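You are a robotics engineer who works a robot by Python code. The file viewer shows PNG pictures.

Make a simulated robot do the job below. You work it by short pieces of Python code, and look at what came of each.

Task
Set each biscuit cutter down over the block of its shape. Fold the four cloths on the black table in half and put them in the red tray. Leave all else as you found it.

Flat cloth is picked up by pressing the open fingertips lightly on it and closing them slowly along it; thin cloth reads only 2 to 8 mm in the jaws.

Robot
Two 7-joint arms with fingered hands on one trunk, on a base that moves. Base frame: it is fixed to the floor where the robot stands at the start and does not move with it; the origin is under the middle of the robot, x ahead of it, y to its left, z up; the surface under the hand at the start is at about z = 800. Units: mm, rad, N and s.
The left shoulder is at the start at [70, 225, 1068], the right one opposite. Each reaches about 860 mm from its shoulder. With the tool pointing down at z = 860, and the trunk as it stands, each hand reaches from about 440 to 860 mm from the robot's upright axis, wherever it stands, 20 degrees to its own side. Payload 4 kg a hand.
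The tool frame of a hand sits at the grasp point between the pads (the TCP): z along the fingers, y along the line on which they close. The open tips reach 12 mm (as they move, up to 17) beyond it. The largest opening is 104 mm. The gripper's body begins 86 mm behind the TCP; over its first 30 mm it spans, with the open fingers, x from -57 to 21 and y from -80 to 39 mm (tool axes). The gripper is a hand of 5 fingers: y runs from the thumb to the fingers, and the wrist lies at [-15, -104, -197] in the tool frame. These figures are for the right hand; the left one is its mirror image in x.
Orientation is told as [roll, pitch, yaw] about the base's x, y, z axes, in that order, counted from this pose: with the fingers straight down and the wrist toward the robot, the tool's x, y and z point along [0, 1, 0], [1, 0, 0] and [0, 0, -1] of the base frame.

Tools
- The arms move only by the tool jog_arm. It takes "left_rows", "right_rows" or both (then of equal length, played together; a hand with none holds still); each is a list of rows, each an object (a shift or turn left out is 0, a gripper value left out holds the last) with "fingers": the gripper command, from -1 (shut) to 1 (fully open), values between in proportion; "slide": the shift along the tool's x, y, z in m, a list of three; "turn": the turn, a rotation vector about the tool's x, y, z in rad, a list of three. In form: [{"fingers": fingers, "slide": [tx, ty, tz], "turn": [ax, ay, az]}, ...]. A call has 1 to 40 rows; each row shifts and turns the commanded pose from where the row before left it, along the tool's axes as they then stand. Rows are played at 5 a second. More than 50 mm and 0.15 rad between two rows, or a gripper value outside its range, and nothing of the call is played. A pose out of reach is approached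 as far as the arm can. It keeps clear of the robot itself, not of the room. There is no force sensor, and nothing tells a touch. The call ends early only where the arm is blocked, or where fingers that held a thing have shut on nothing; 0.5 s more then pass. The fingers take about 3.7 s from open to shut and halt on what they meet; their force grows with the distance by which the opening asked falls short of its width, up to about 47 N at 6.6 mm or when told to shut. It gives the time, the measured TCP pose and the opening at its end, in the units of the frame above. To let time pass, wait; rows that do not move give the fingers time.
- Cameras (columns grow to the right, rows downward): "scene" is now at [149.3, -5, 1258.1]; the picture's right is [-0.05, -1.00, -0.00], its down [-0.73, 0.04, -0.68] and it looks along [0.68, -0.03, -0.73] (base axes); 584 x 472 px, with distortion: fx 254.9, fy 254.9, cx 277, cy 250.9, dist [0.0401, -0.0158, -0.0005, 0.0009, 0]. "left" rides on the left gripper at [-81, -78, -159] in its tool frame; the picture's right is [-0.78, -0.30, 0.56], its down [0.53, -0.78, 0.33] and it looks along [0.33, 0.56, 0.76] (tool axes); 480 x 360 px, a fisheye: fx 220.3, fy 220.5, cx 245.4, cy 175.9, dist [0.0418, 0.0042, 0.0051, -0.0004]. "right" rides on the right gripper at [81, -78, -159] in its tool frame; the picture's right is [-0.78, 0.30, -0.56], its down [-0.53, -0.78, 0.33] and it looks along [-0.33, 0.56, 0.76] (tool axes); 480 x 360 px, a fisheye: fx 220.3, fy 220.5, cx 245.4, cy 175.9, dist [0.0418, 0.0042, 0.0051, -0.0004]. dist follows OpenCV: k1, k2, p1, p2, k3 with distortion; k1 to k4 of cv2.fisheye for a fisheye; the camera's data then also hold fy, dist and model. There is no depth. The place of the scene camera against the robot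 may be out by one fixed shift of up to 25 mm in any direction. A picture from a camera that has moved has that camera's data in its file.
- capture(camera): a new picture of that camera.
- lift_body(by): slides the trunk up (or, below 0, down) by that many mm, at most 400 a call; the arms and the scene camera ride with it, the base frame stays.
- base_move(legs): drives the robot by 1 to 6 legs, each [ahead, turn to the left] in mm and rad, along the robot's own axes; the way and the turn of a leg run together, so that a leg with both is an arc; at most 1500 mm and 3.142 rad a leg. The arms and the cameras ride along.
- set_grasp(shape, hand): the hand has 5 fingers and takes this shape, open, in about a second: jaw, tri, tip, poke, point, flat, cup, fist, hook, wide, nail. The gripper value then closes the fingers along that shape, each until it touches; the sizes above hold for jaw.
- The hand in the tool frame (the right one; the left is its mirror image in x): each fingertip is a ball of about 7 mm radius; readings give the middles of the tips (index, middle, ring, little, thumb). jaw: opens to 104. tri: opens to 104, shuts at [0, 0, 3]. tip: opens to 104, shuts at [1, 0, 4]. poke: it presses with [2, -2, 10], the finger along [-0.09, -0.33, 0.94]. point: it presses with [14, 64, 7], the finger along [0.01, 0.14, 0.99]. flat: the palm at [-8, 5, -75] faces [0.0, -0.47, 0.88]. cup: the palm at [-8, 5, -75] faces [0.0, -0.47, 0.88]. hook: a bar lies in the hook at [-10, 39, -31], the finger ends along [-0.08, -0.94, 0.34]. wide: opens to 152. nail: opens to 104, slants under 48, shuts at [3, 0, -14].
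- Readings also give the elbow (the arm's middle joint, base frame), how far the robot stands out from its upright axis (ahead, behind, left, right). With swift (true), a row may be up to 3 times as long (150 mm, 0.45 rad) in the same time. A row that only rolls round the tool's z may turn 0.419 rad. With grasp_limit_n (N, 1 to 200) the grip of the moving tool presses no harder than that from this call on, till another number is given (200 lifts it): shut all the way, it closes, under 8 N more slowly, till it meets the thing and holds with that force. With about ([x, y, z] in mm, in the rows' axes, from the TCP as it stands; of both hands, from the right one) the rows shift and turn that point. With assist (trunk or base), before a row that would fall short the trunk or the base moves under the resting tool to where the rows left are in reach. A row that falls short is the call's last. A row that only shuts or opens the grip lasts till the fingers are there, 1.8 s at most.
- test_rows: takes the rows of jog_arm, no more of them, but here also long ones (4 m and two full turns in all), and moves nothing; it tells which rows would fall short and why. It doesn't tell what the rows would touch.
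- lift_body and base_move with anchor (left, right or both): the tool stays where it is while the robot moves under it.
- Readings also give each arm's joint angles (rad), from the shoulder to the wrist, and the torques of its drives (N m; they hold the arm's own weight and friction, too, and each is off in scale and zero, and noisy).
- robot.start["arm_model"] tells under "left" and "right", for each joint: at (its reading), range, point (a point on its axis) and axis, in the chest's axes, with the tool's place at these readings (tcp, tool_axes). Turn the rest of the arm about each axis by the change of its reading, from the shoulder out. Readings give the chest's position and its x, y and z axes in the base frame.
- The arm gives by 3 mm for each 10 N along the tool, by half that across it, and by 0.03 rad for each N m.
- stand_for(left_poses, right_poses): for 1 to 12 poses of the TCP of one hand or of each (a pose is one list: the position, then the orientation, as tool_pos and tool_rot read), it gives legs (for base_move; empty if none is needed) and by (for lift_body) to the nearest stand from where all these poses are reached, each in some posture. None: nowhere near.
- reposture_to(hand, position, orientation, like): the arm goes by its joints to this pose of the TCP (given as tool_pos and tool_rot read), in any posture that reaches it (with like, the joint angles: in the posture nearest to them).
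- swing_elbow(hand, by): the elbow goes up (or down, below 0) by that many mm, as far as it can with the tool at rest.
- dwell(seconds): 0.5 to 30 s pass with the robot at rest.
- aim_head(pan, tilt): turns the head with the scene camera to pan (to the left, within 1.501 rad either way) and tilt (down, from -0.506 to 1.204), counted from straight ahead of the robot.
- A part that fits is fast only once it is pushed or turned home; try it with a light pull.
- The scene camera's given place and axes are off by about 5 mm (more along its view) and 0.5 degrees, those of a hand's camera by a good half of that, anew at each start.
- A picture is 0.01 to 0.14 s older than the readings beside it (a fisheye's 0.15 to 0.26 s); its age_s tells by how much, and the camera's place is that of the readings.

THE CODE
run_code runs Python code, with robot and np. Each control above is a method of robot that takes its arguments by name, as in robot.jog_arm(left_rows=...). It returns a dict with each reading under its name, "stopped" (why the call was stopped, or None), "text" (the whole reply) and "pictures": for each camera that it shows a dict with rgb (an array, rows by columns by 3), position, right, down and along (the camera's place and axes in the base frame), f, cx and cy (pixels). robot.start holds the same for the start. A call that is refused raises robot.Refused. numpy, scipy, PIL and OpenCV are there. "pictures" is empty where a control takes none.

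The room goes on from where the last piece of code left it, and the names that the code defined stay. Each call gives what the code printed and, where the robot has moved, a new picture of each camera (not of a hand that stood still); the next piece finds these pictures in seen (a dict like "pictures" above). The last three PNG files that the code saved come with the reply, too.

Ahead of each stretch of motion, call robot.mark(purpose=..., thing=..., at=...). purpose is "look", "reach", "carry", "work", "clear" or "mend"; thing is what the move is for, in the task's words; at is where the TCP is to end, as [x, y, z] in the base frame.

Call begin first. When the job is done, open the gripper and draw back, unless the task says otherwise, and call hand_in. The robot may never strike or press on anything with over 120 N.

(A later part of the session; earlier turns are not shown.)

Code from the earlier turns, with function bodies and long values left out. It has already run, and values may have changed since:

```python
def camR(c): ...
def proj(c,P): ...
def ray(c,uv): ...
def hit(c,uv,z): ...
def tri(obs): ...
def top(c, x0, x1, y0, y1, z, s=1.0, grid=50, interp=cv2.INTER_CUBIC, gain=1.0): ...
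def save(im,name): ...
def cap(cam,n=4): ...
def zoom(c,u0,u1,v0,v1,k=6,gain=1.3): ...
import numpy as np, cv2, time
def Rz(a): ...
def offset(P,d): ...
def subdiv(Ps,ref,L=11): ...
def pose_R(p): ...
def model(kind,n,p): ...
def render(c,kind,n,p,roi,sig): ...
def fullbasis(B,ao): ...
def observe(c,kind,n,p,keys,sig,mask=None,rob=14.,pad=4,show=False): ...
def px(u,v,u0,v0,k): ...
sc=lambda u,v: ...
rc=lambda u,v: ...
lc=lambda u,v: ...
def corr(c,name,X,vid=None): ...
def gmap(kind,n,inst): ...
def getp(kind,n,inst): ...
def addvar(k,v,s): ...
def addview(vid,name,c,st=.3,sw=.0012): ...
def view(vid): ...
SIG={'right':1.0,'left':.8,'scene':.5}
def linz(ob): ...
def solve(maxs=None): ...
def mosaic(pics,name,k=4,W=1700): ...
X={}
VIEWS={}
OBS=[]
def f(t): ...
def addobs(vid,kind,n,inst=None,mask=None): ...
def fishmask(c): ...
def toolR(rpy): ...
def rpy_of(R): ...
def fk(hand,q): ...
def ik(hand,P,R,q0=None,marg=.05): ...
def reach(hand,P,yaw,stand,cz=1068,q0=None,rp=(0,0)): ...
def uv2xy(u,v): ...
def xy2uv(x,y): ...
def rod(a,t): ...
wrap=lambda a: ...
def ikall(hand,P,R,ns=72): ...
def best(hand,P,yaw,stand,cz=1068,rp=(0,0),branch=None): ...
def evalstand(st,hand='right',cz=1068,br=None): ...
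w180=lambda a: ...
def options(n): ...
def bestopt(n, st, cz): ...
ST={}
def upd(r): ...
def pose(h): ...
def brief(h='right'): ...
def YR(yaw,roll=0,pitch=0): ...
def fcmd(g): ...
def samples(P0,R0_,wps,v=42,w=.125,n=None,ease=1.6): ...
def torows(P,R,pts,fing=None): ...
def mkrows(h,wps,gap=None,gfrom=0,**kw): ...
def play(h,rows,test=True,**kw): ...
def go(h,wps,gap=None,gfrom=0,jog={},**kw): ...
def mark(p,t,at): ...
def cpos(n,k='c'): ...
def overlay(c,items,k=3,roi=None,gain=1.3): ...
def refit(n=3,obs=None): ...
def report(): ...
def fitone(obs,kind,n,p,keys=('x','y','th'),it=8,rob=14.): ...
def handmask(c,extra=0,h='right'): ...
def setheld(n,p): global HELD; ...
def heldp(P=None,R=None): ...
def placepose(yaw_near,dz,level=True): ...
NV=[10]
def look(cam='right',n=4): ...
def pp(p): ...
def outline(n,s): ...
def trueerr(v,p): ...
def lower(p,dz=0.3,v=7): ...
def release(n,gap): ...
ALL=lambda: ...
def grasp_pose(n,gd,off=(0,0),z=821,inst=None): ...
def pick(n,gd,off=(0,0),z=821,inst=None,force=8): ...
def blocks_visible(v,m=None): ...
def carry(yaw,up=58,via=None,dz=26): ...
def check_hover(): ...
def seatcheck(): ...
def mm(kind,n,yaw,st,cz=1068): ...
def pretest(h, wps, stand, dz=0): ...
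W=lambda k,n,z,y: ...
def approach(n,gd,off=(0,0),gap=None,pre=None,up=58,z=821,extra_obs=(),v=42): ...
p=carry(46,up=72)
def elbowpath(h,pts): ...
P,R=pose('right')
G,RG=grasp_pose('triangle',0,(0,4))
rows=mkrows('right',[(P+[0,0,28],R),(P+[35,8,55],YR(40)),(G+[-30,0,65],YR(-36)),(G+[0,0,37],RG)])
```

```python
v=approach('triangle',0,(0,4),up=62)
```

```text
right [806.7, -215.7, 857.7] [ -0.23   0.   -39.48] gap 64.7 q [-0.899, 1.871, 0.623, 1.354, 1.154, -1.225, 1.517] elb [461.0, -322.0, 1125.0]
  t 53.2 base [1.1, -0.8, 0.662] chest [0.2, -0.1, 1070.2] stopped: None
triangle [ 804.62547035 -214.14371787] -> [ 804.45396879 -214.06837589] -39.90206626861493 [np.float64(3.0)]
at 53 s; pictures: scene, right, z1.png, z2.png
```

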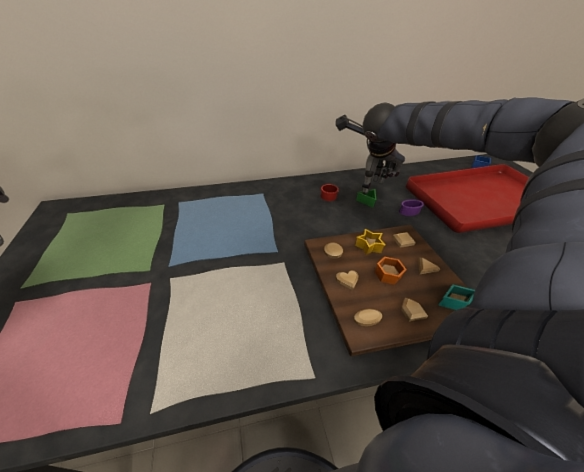

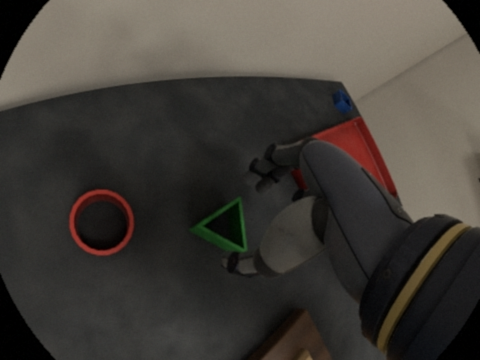

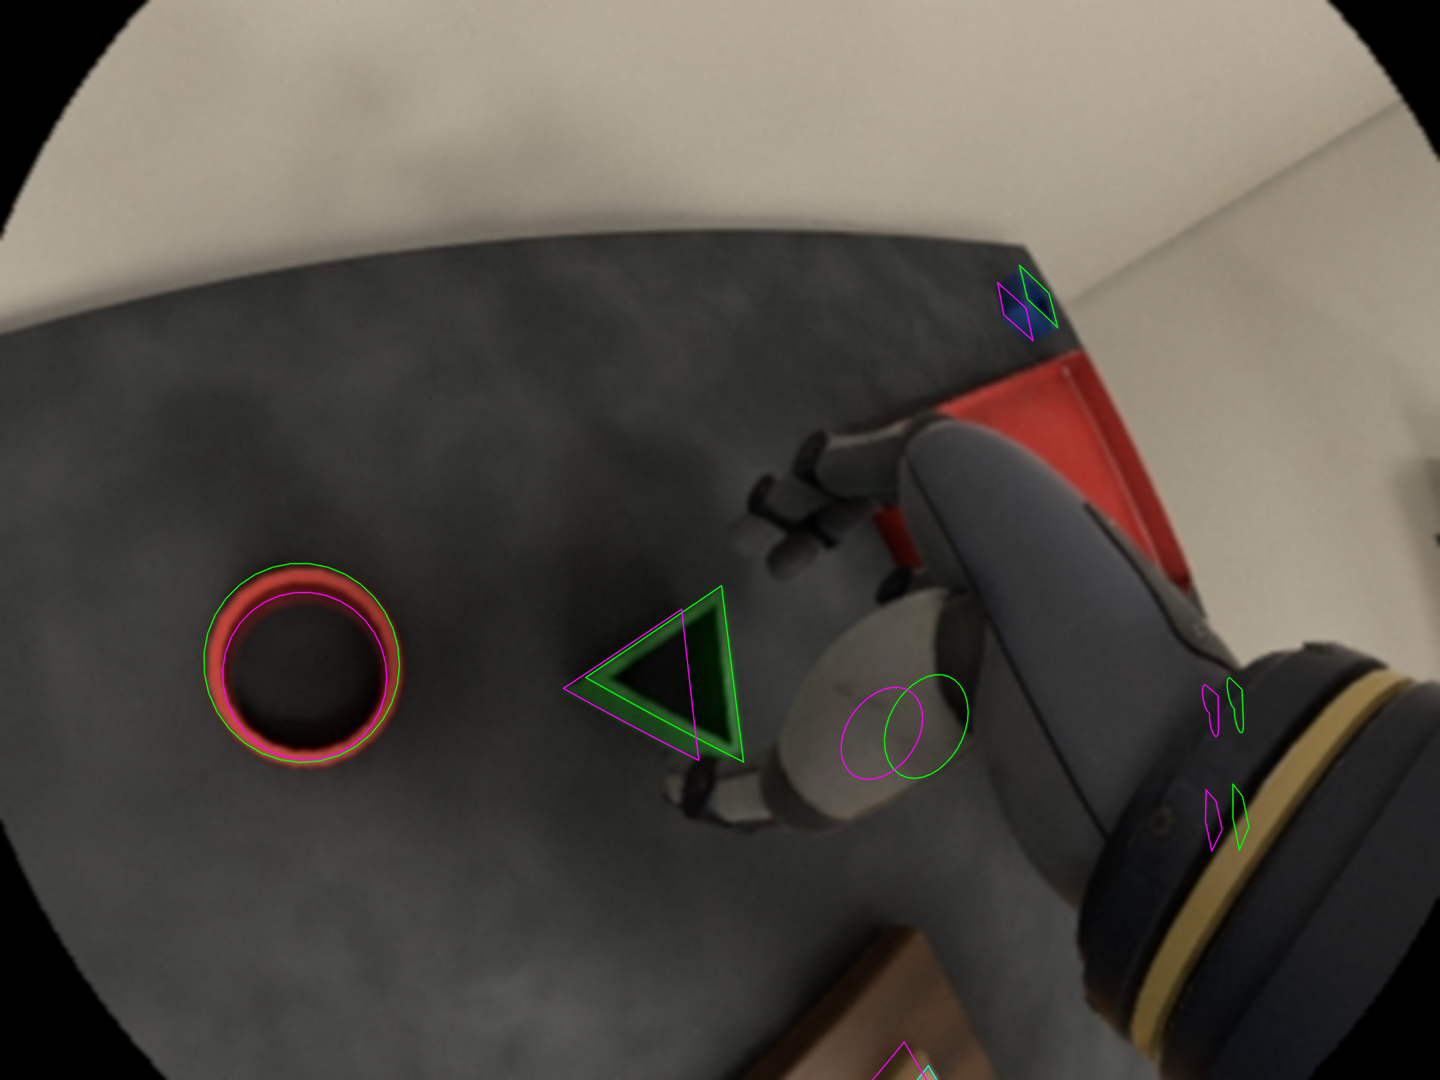

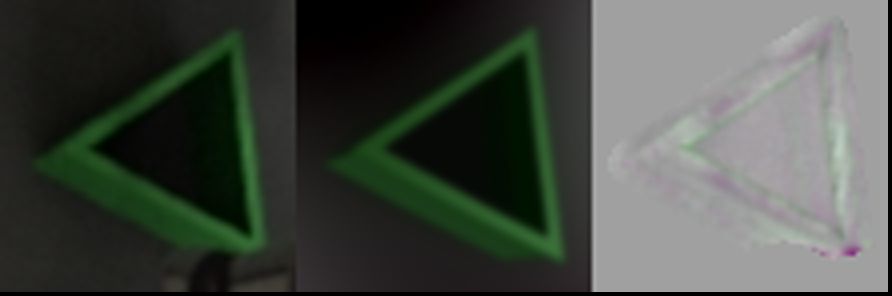

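```python
obs=[addobs(v,'c','circle'),addobs(v,'c','square')]; refit(5,obs); print(cpos('circle'),cpos('square'),np.degrees(X['c_square.th']))
pick('triangle',0,(0,3))
```

```text
[828.13276976 -99.44858678] [1035.41677776 -650.29120936] -28.687220795785656
right [806.6, -215.5, 821.4] [ -0.11  -0.11 -39.88] gap 64.7 q [-0.934, 1.923, 0.501, 1.34, 1.192, -1.105, 1.607] elb [468.0, -309.0, 1130.0]
  t 54.7 base [1.1, -0.8, 0.662] chest [0.1, 0.0, 1071.2] stopped: None
before closing x=804.58 y=-214.92 th=-40.75 z=802.22 rx=0.00 ry=0.00 3.2800961565475726
right [806.6, -215.6, 821.0] [ -0.11   0.   -39.88] gap 30.8 q [-0.934, 1.922, 0.501, 1.34, 1.192, -1.105, 1.606] elb [468.0, -309.0, 1130.0]
  t 57.2 base [1.1, -0.8, 0.662] chest [0.3, -0.1, 1071.1] stopped: None
[[10.3, 14.6, 3.5], [-9.1, 22.4, 3.9], [-24.2, -6.7, -59.6], [-35.4, -8.3, -66.8], [-1.4, -30.0, 2.8]]
flat x=799.98 y=-211.71 th=-39.86 z=802.22 rx=0.00 ry=0.00 4.195395696383113
free x=800.26 y=-213.60 th=-39.48 z=800.66 rx=-1.69 ry=-0.09 4.3309895257674835
in hand t [-1.22 -7.58 18.79] rot [ 0.11 -0.    0.02]
at 57 s; pictures: scene, right, z1.png, z2.png
```

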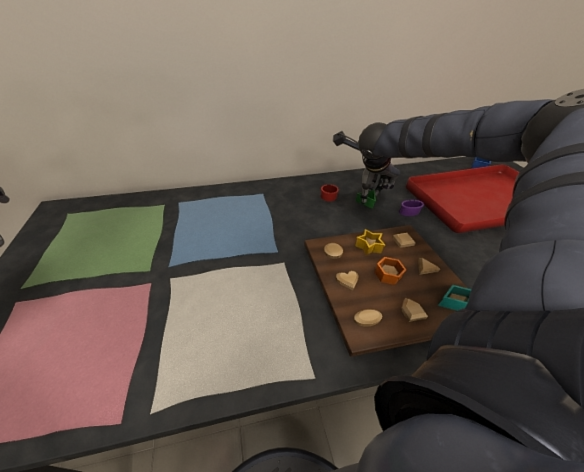

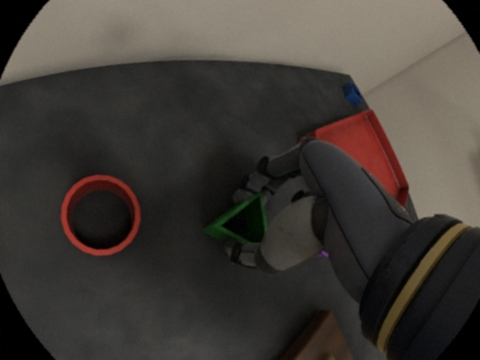

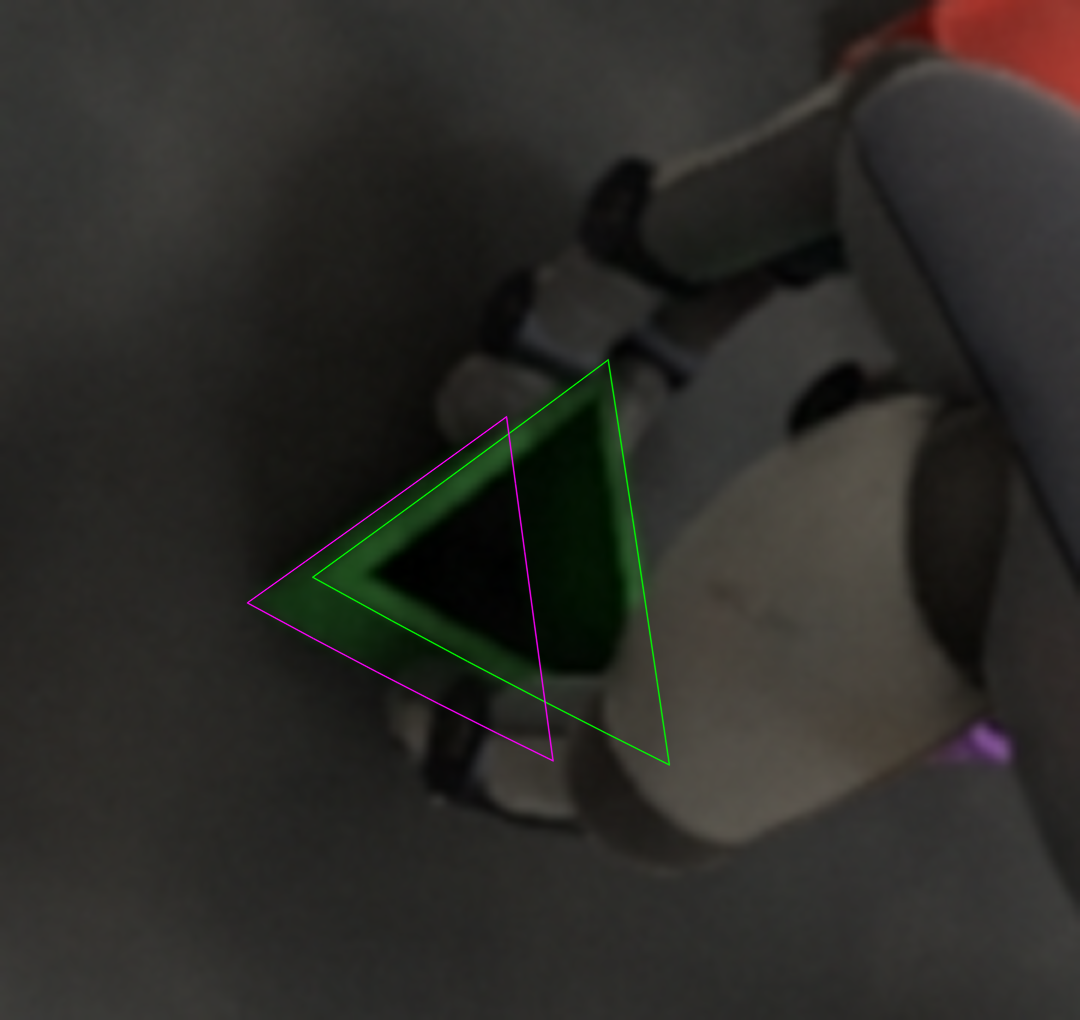

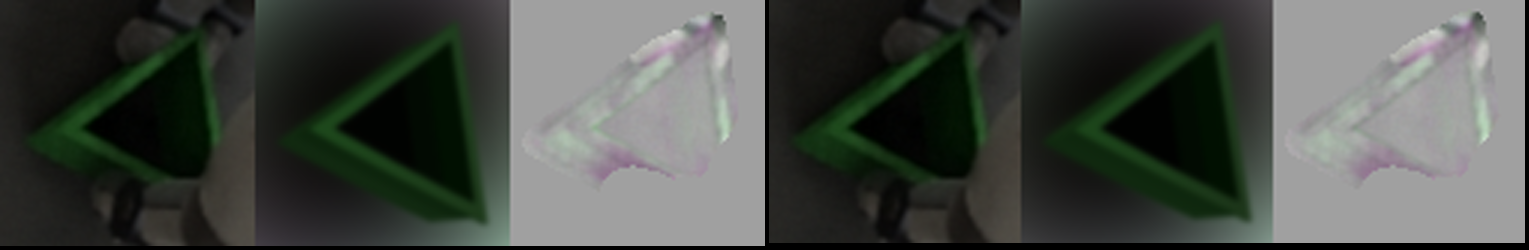

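```python
P,R=pose('right'); Pp,Rp=placepose(14,26)
print(np.round(elbowpath('right',samples(P,R,[(P+[0,0,30],R),(P+[-35,-8,62],YR(-34)),(Pp+[28,6,16],Rp),(Pp,Rp)]))[::2,:4],1))
p=carry(14,up=62)
```

```text
[[ 375.4 -416.1 1133.4    0.3]
 [ 316.1 -465.7 1089.     0. ]
 [ 266.4 -475.3  980.5    0.2]
 [ 225.9 -469.5  933.3    0. ]
 [ 182.1 -459.3  900.5    0. ]
 [ 122.3 -436.1  868.     0. ]]
to [ 528.  -274.8  865.3] [-0.1  0.  14.1]
right [527.2, -274.0, 865.0] [-0.11  0.11 13.92] gap 30.4 q [-0.66, 0.628, 1.321, 2.309, 1.098, -1.641, 0.131] elb [202.0, -394.0, 866.0]
  t 59.9 base [1.1, -0.8, 0.662] chest [0.3, 0.0, 1071.2] stopped: None
['circle', 'house', 'heart'] [np.float64(4.0), np.float64(3.6), np.float64(4.8)] view shift [-0.1  -0.12  0.27  0.13 -0.24 -0.4 ]
pred x=520.11 y=-277.05 th=13.94 z=846.23 rx=-0.03 ry=0.11
fit  x=520.61 y=-278.48 th=13.26 z=846.23 rx=-0.03 ry=0.11 5.26541373822635
fit6 x=521.97 y=-275.22 th=12.92 z=841.11 rx=8.62 ry=0.30 5.2260937364650735
block [ 520.96227431 -277.8846915 ]
at 60 s; pictures: scene, right, z1.png, z2.png
```

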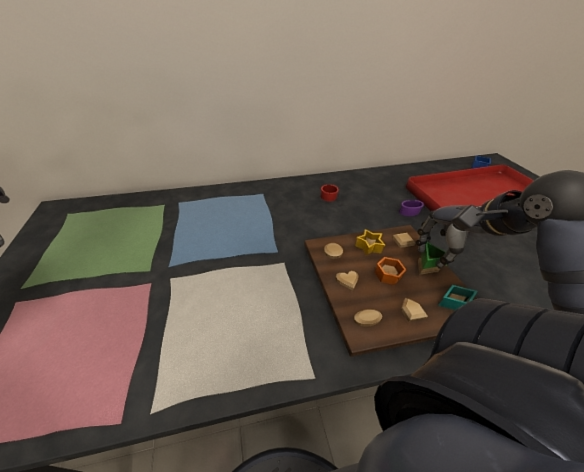

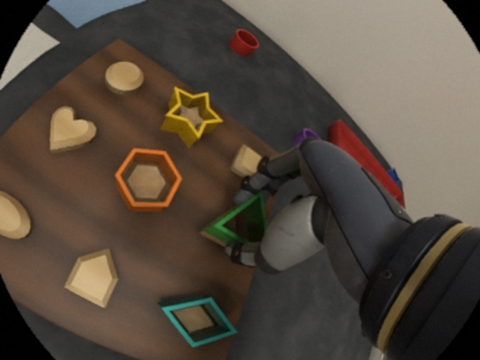

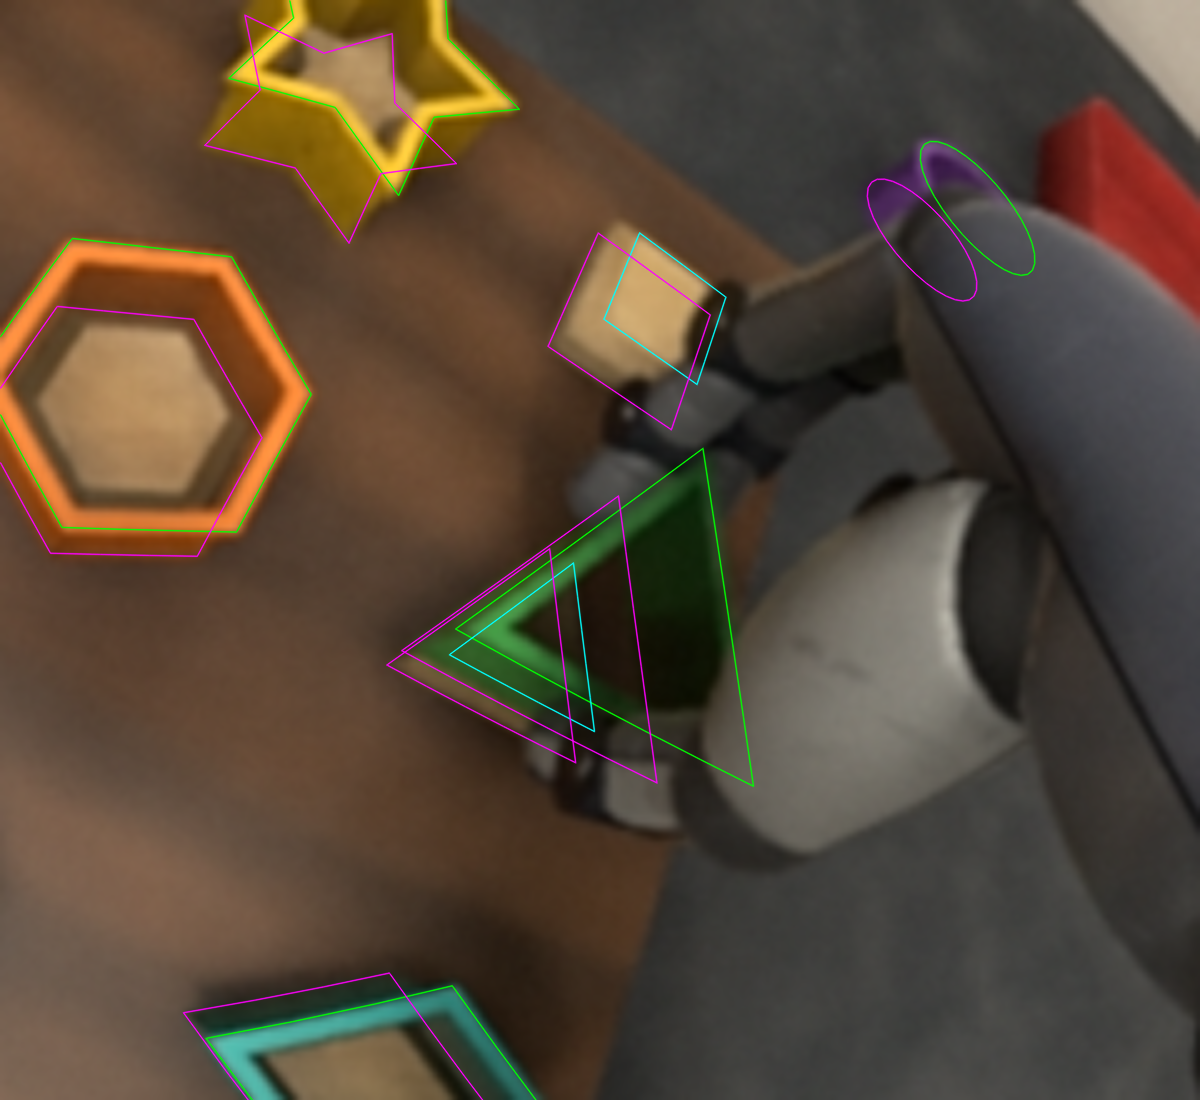

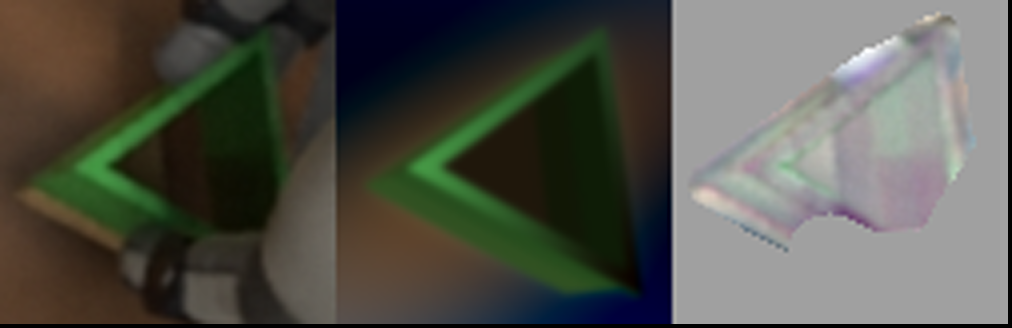

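```python
v=f'r{NV[0]}'; vs=look('scene'); m=handmask(view(v))
obs=[addobs(vs,'b',b) for b in ('circle','heart','oval','house')]+[addobs(vs,'c',b) for b in ('circle','oval')]; refit(4,obs); print([X[f'{vs}.t{i}'] for i in range(3)])
p0=heldp()
pa,os_,sd=fitone([(v,m)],'c','triangle',p0,('x','y','th','rx','ry'),it=12); print(pp(pa),os_[0]['rms'],sd)
a=zoom(view(HELD['v']),190,290,175,265,8,2.5); b=overlay(view(v),[],8,(190,290,175,265),2.2)
save(np.vstack([np.hstack([a,b]),np.hstack([overlay(view(v),[('c','triangle',p0)],8,(190,290,175,265),2.2),overlay(view(v),[('c','triangle',pa)],8,(190,290,175,265),2.2)])]),'z1')
save(np.hstack([overlay(view(vs),[('c','triangle',q),('b','triangle',getp('b','triangle','b_triangle'))],14,(405,460,225,285),2) for q in (p0,pa)]),'z2')
```

```text
[np.float64(0.5675930626786652), np.float64(-0.49354155673002176), np.float64(-0.5245119395826874)]
x=518.95 y=-272.05 th=12.62 z=846.23 rx=11.32 ry=0.77 5.376243239219882 [0.30546274 0.28317354 0.00479445 0.00924644 0.00887942]
at 60 s; pictures: z1.png, z2.png
```

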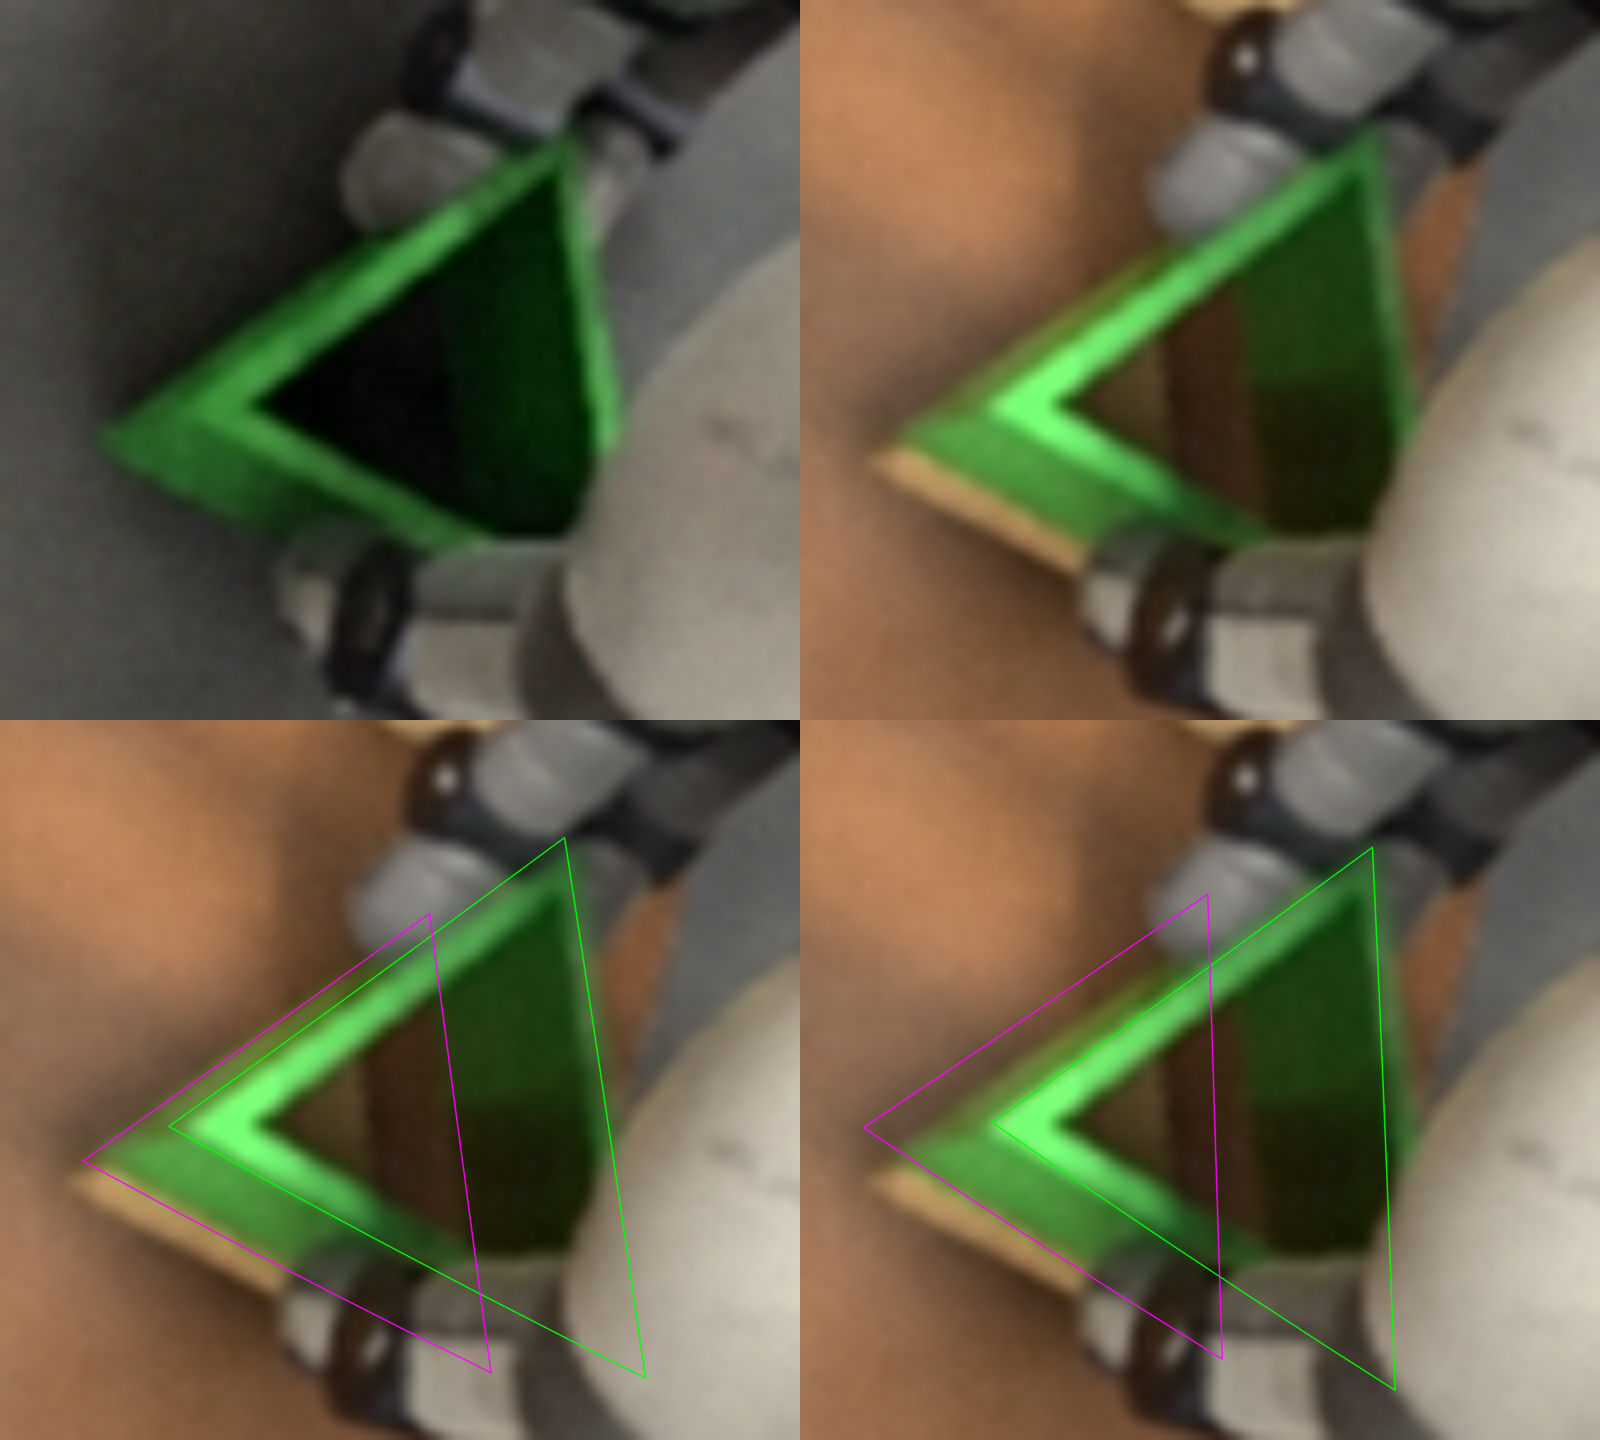

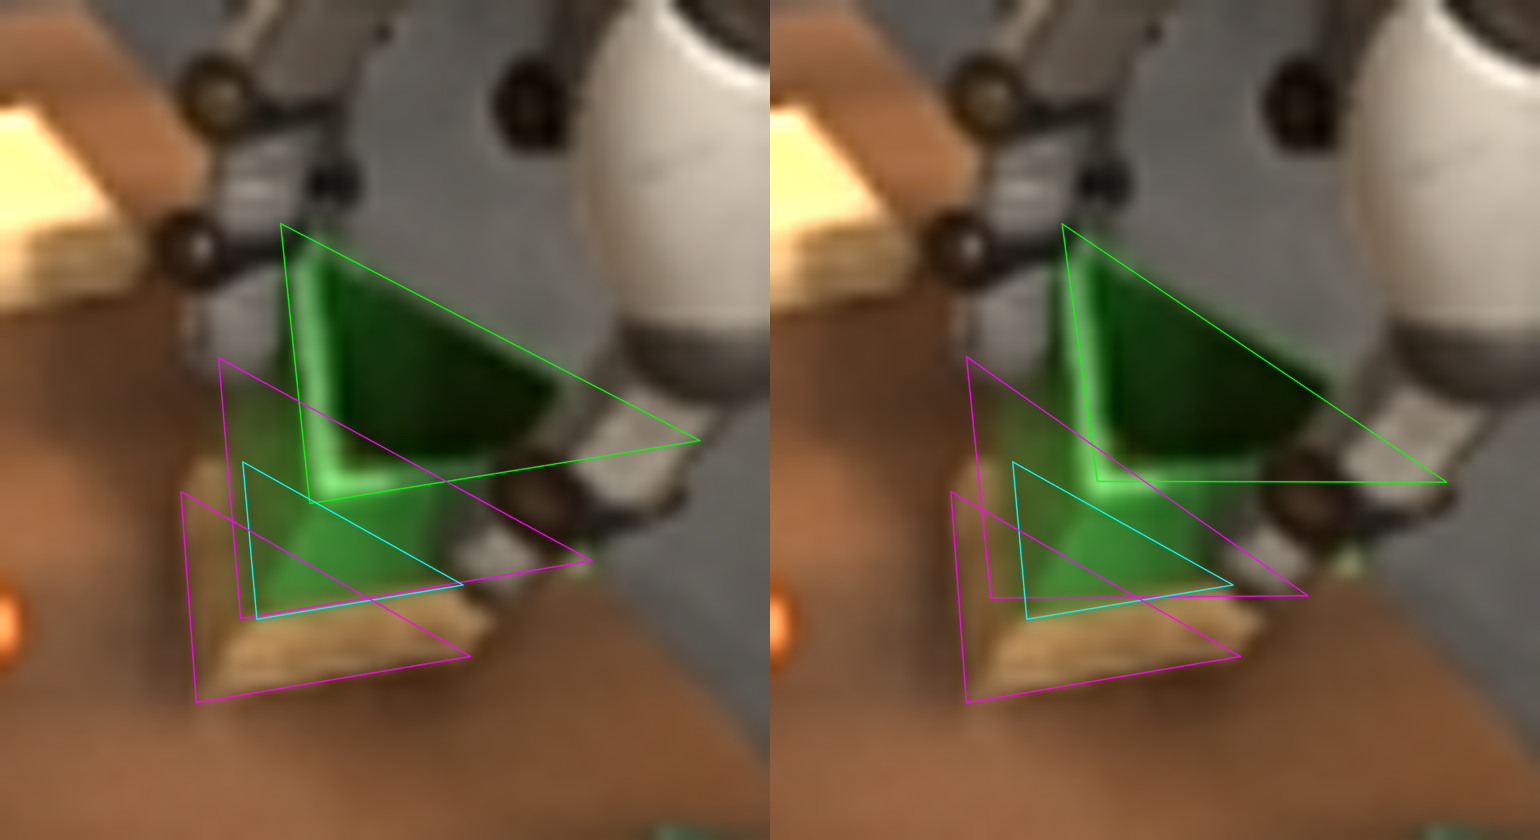

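```python
q=dict(p); q['y']=-278.1; q['th']=np.radians(13.6)
lower(q); v=seatcheck()
```

```text
shift [  0.35   0.22 -25.49] turn 0.5
right [527.8, -274.0, 840.6] [-0.11 -0.29 14.5 ] gap 29.7 q [-0.663, 0.571, 1.264, 2.299, 1.051, -1.573, 0.082] elb [187.0, -386.0, 857.0]
  t 61.3 base [1.1, -0.8, 0.662] chest [-0.1, 0.0, 1071.2] stopped: None
pred x=520.87 y=-277.09 th=14.51 z=821.78 rx=0.07 ry=-0.28
fit  x=520.71 y=-278.13 th=14.56 z=821.78 rx=0.07 ry=-0.28 5.9869726768633145 block [ 520.9645112  -277.88220527]
at 61 s; pictures: scene, right, z1.png
```

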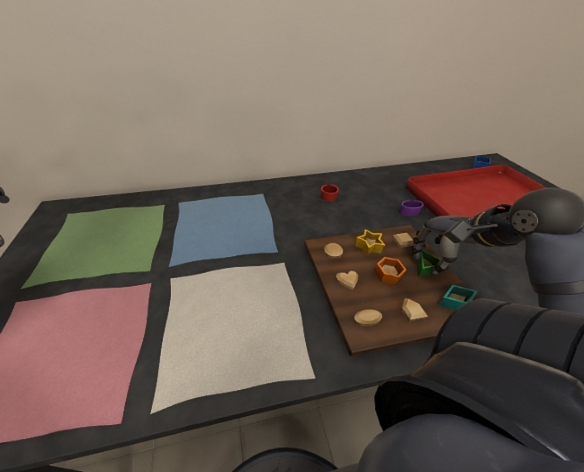

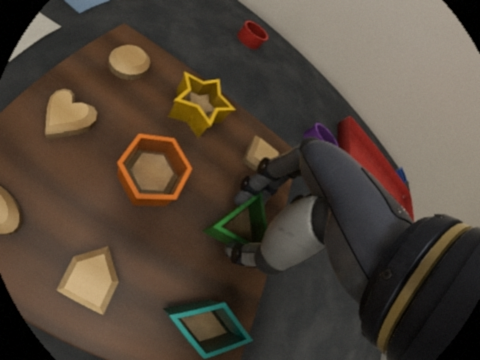

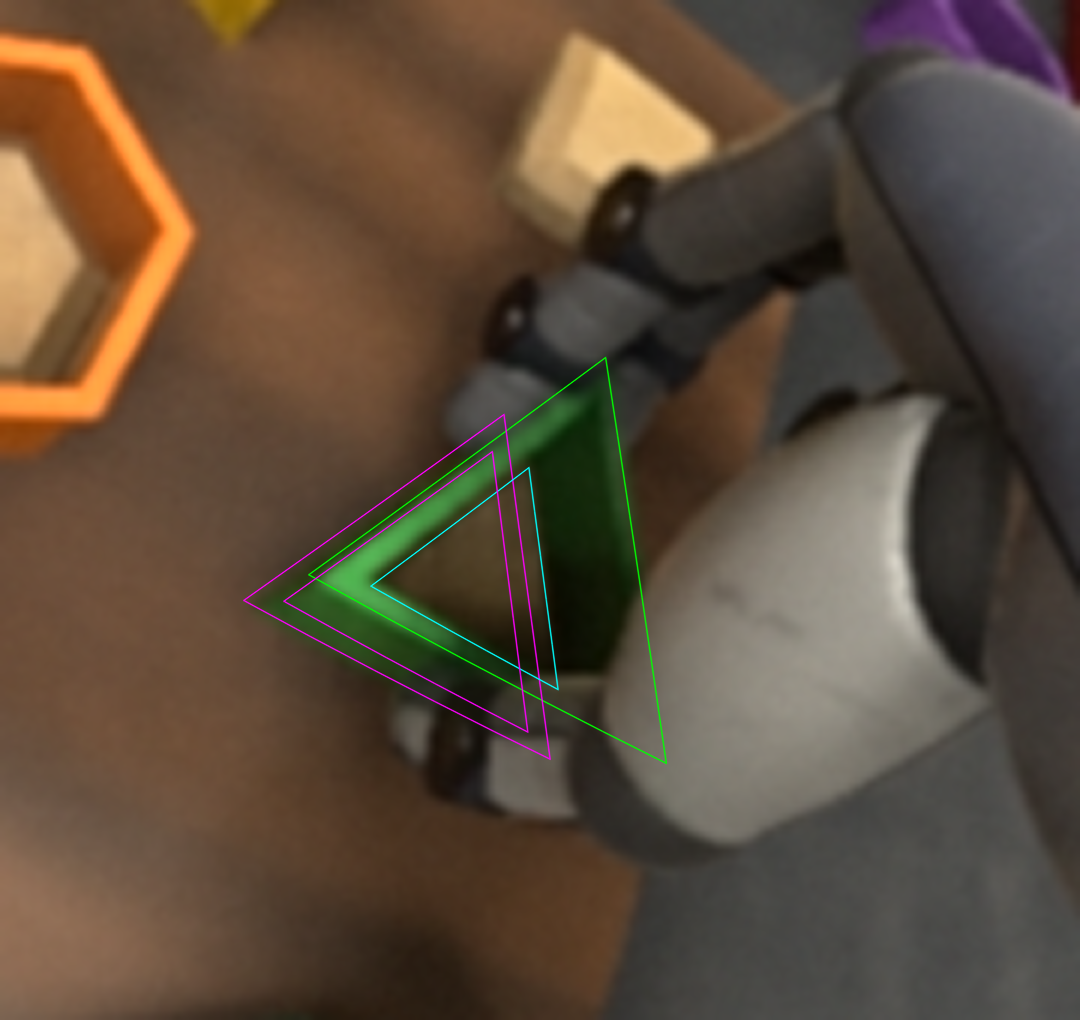

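```python
release('triangle',68)
X['c_circle.th']=0.
P,R=pose('right')
for yaw in (-10,14):
    G,RG=grasp_pose('circle',yaw,(0,2)); B=np.array([*cpos('circle','b'),840])
    wps=[(P+[0,0,28],R),(P+[30,18,55],R),(G+[-25,-14,62],RG),(G+[0,0,37],RG),(G,RG),(G+[-20,0,62],RG),(B+[20,0,40],RG),(B,RG)]
    pts=samples(P,R,wps)
    print(np.round(elbowpath('right',pts)[::2],1))
    print(robot.test_rows(right_rows=torows(P,R,pts))['text'])
```

```text
gap 66.4 [[9.3, 41.0, 3.0], [-9.6, 40.7, 4.1], [-24.3, -5.4, -56.4], [-35.7, -7.7, -63.9], [0.0, -41.9, 3.2]] None
[[  97.2 -427.6  863.2    0.    -0.7    0.6    1.3    2.3    1.1   -1.6    0.1]
 [ 164.2 -460.   900.     0.    -0.6    0.9    1.2    2.2    1.1   -1.6    0.3]
 [ 228.5 -475.3  948.4    0.    -0.5    1.1    0.9    2.     1.    -1.5    0.6]
 [ 295.  -475.6 1044.     0.5   -0.4    1.5    0.5    1.8    1.    -1.3    0.9]
 [ 369.7 -410.2 1166.5    0.    -0.7    2.     0.4    1.5    1.3   -1.     1.2]
 [ 414.1 -364.6 1156.2    0.    -1.     2.1    0.5    1.3    1.4   -0.8    1.3]
 [ 386.4 -389.4 1175.7    0.    -0.8    2.1    0.4    1.5    1.3   -0.9    1.2]
 [ 347.9 -429.4 1164.2    0.    -0.5    1.9    0.3    1.8    1.1   -1.1    1.4]
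 [ 320.3 -457.9 1128.9    0.    -0.3    1.8    0.2    2.1    1.    -1.4    1.6]
 [ 306.1 -471.3 1061.     0.4   -0.1    1.5    0.1    2.4    0.9   -1.6    1.6]]
every row is in reach
right fingertips at the last pose, as now bent (base frame): [[607.0, -79.0, 836.0], [604.0, -97.0, 836.0], [555.0, -105.0, 897.0], [551.0, -115.0, 904.0], [524.0, -74.0, 837.0]]
[[  97.2 -427.6  863.2    0.    -0.7    0.6    1.3    2.3    1.1   -1.6    0.1]
 [ 164.1 -459.9  900.     0.    -0.6    0.9    1.2    2.2    1.1   -1.6    0.3]
 [ 225.  -474.6  944.6    0.    -0.5    1.1    0.9    2.     1.    -1.5    0.4]
 [ 283.8 -477.6 1020.7    0.2   -0.4    1.4    0.6    1.8    1.1   -1.2    0.5]
 [ 352.8 -429.9 1151.7    0.    -0.6    1.9    0.3    1.5    1.5   -0.8    0.6]
 [ 400.7 -384.8 1148.7    0.    -1.     2.     0.4    1.3    1.7   -0.5    0.6]
 [ 370.8 -409.3 1166.     0.    -0.7    2.     0.4    1.4    1.6   -0.7    0.6]
 [ 323.1 -454.5 1136.7    0.3   -0.3    1.8    0.2    1.8    1.2   -0.9    0.9]
 [ 286.1 -470.9 1148.5    0.1    0.2    1.8   -0.4    2.1    1.1   -1.     1.1]
 [ 269.3 -470.8 1172.     0.     0.3    1.9   -0.6    2.4    0.9   -0.9    1.4]]
every row is in reach
right fingertips at the last pose, as now bent (base frame): [[603.0, -62.0, 836.0], [607.0, -80.0, 836.0], [565.0, -107.0, 897.0], [566.0, -118.0, 904.0], [524.0, -91.0, 837.0]]
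at 63 s; pictures: scene, right
```

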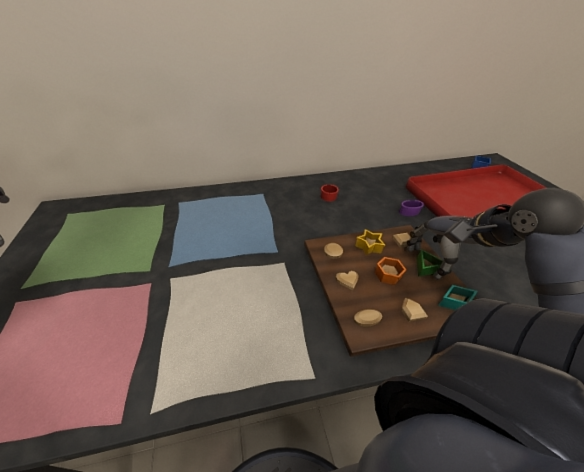

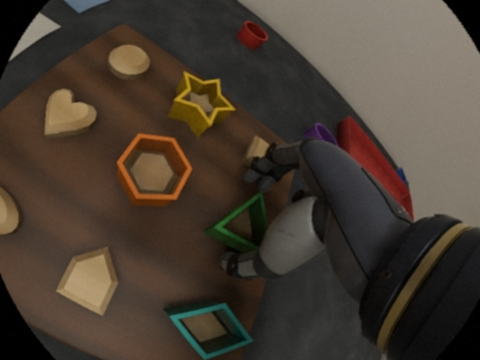

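```python
old=cpos('circle').copy()
v=approach('circle',14,(0,2),up=62)
if np.linalg.norm(cpos('circle')-old)<2 and OBS[-1]['rms']<6:
    def fitone(obs,kind,n,p,keys=('x','y','th'),it=8,rob=14.):
        p=dict(p)
        if n=='circle': keys=[k for k in keys if k!='th']
        for i in range(it):
            H=np.diag([1/({'th':.5,'rx':.2,'ry':.2}.get(k,20))**2 for k in keys]); g=np.zeros(len(keys)); os_=[]
            for vid,mask in obs:
                o=observe(view(vid),kind,n,p,keys,SIG[VIEWS[vid][0]],mask,show=True,rob=rob); H=H+o['H']; g=g+o['g']; os_.append(o)
            d=np.linalg.solve(H,g)
            for k,a in zip(keys,d): p[k]=p.get(k,0)+a
        return p,os_,np.sqrt(np.diag(np.linalg.inv(H)))
    pick('circle',14,(0,2))
```

```text
right [830.3, -98.7, 858.5] [ 0.23  0.23 13.92] gap 66.4 q [-0.908, 2.016, 0.499, 1.265, 1.655, -0.651, 0.545] elb [476.0, -286.0, 1150.0]
  t 65.5 base [1.1, -0.8, 0.662] chest [0.1, -0.2, 1070.6] stopped: None
circle [828.16123272 -99.46420793] -> [828.32829873 -99.50269226] -8.405250302909147e-05 [np.float64(3.0)]
right [831.0, -99.5, 820.7] [ 0.11 -0.17 13.92] gap 66.4 q [-0.997, 2.026, 0.485, 1.258, 1.627, -0.55, 0.599] elb [483.0, -279.0, 1139.0]
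  t 66.8 base [1.1, -0.8, 0.662] chest [0.4, -0.1, 1070.6] stopped: None
before closing x=827.99 y=-99.65 th=-0.00 z=802.17 rx=0.00 ry=0.00 2.812474988812761
right [830.8, -99.5, 820.9] [ 0.11 -0.17 13.92] gap 43.6 q [-0.997, 2.026, 0.485, 1.258, 1.627, -0.55, 0.599] elb [483.0, -280.0, 1139.0]
  t 68.7 base [1.1, -0.8, 0.662] chest [0.3, 0.0, 1070.6] stopped: None
[[9.3, 28.3, 3.7], [-9.0, 28.1, 3.2], [-24.7, -6.7, -60.0], [-35.8, -7.8, -67.7], [-0.9, -30.0, 2.7]]
flat x=831.33 y=-99.00 th=-0.00 z=802.17 rx=0.00 ry=0.00 3.296657334952639
free x=830.28 y=-98.12 th=-0.00 z=803.25 rx=1.01 ry=0.66 3.293354902669337
in hand t [ 0.32  0.58 18.73] rot [ -0.15   0.14 -13.92]
at 69 s; pictures: scene, right, z1.png, z2.png
```

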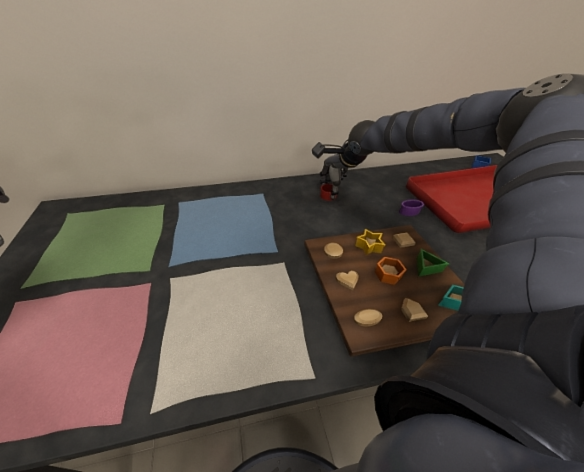

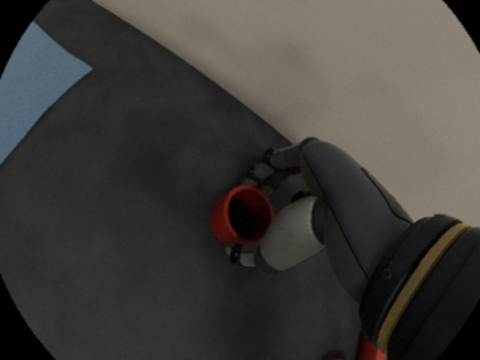

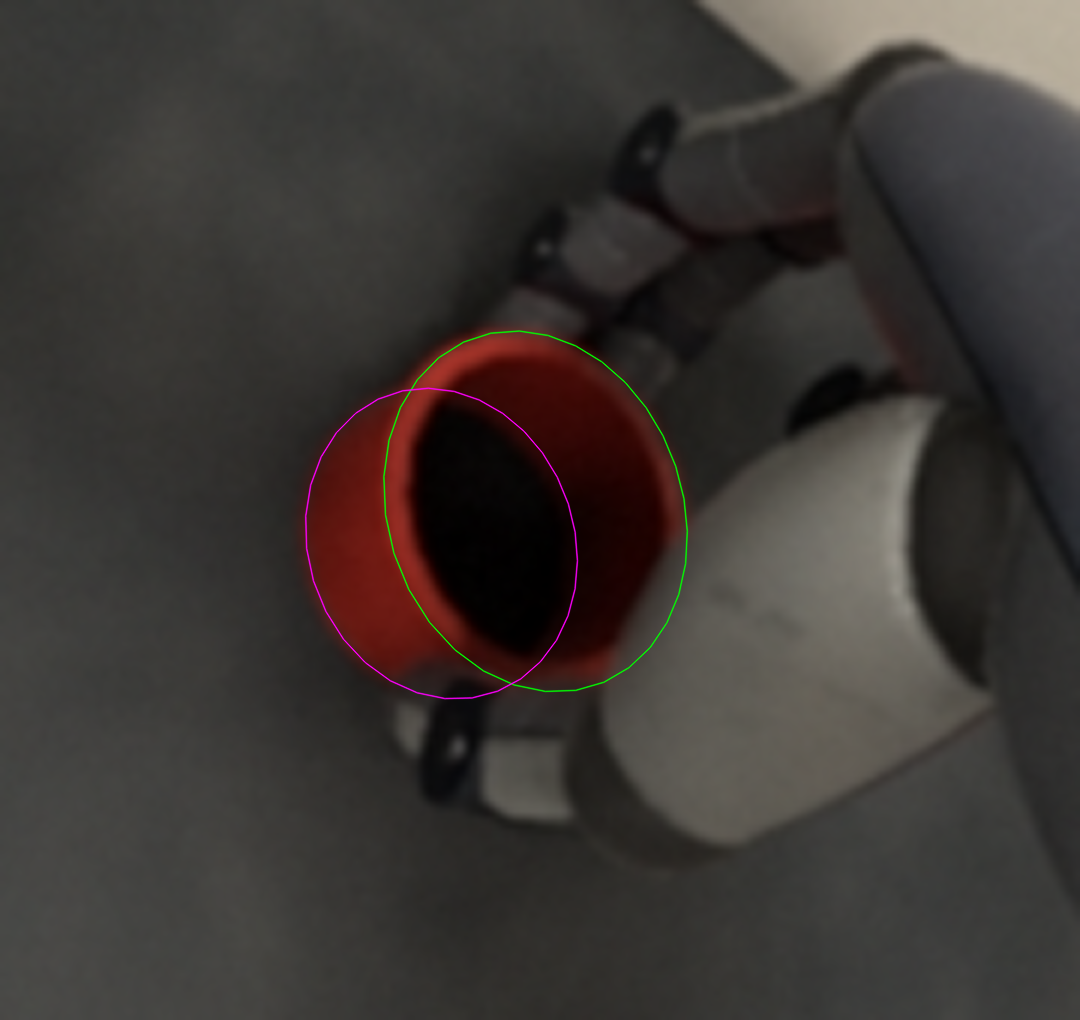

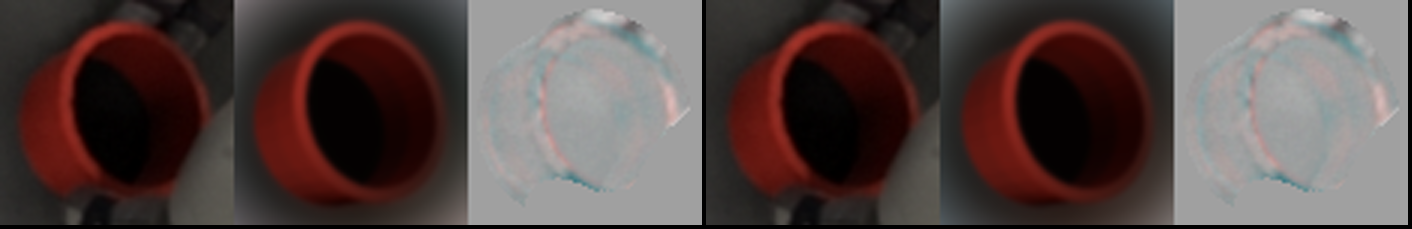

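```python
p=carry(20,up=60)
```

```text
to [564.5 -82.  865.1] [ 0.1 -0.2 20. ]
right [564.1, -82.4, 864.0] [-0.29 -0.29 20.11] gap 43.1 q [-0.419, 1.148, 0.609, 2.377, 0.915, -1.508, 0.794] elb [353.0, -397.0, 949.0]
  t 71.2 base [1.1, -0.8, 0.662] chest [0.4, -0.1, 1070.2] stopped: None
['heart'] [np.float64(4.9)] view shift [ 0.21  0.14 -0.01  0.45 -0.65  0.37]
pred x=564.65 y=-81.95 th=6.19 z=845.27 rx=-0.34 ry=-0.25
fit  x=564.73 y=-81.96 th=6.19 z=845.27 rx=-0.34 ry=-0.25 4.746576433776833
fit6 x=565.52 y=-81.55 th=6.19 z=843.31 rx=1.09 ry=0.18 4.747184075041846
block [564.92460275 -81.4370864 ]
at 71 s; pictures: scene, right, z1.png, z2.png
```

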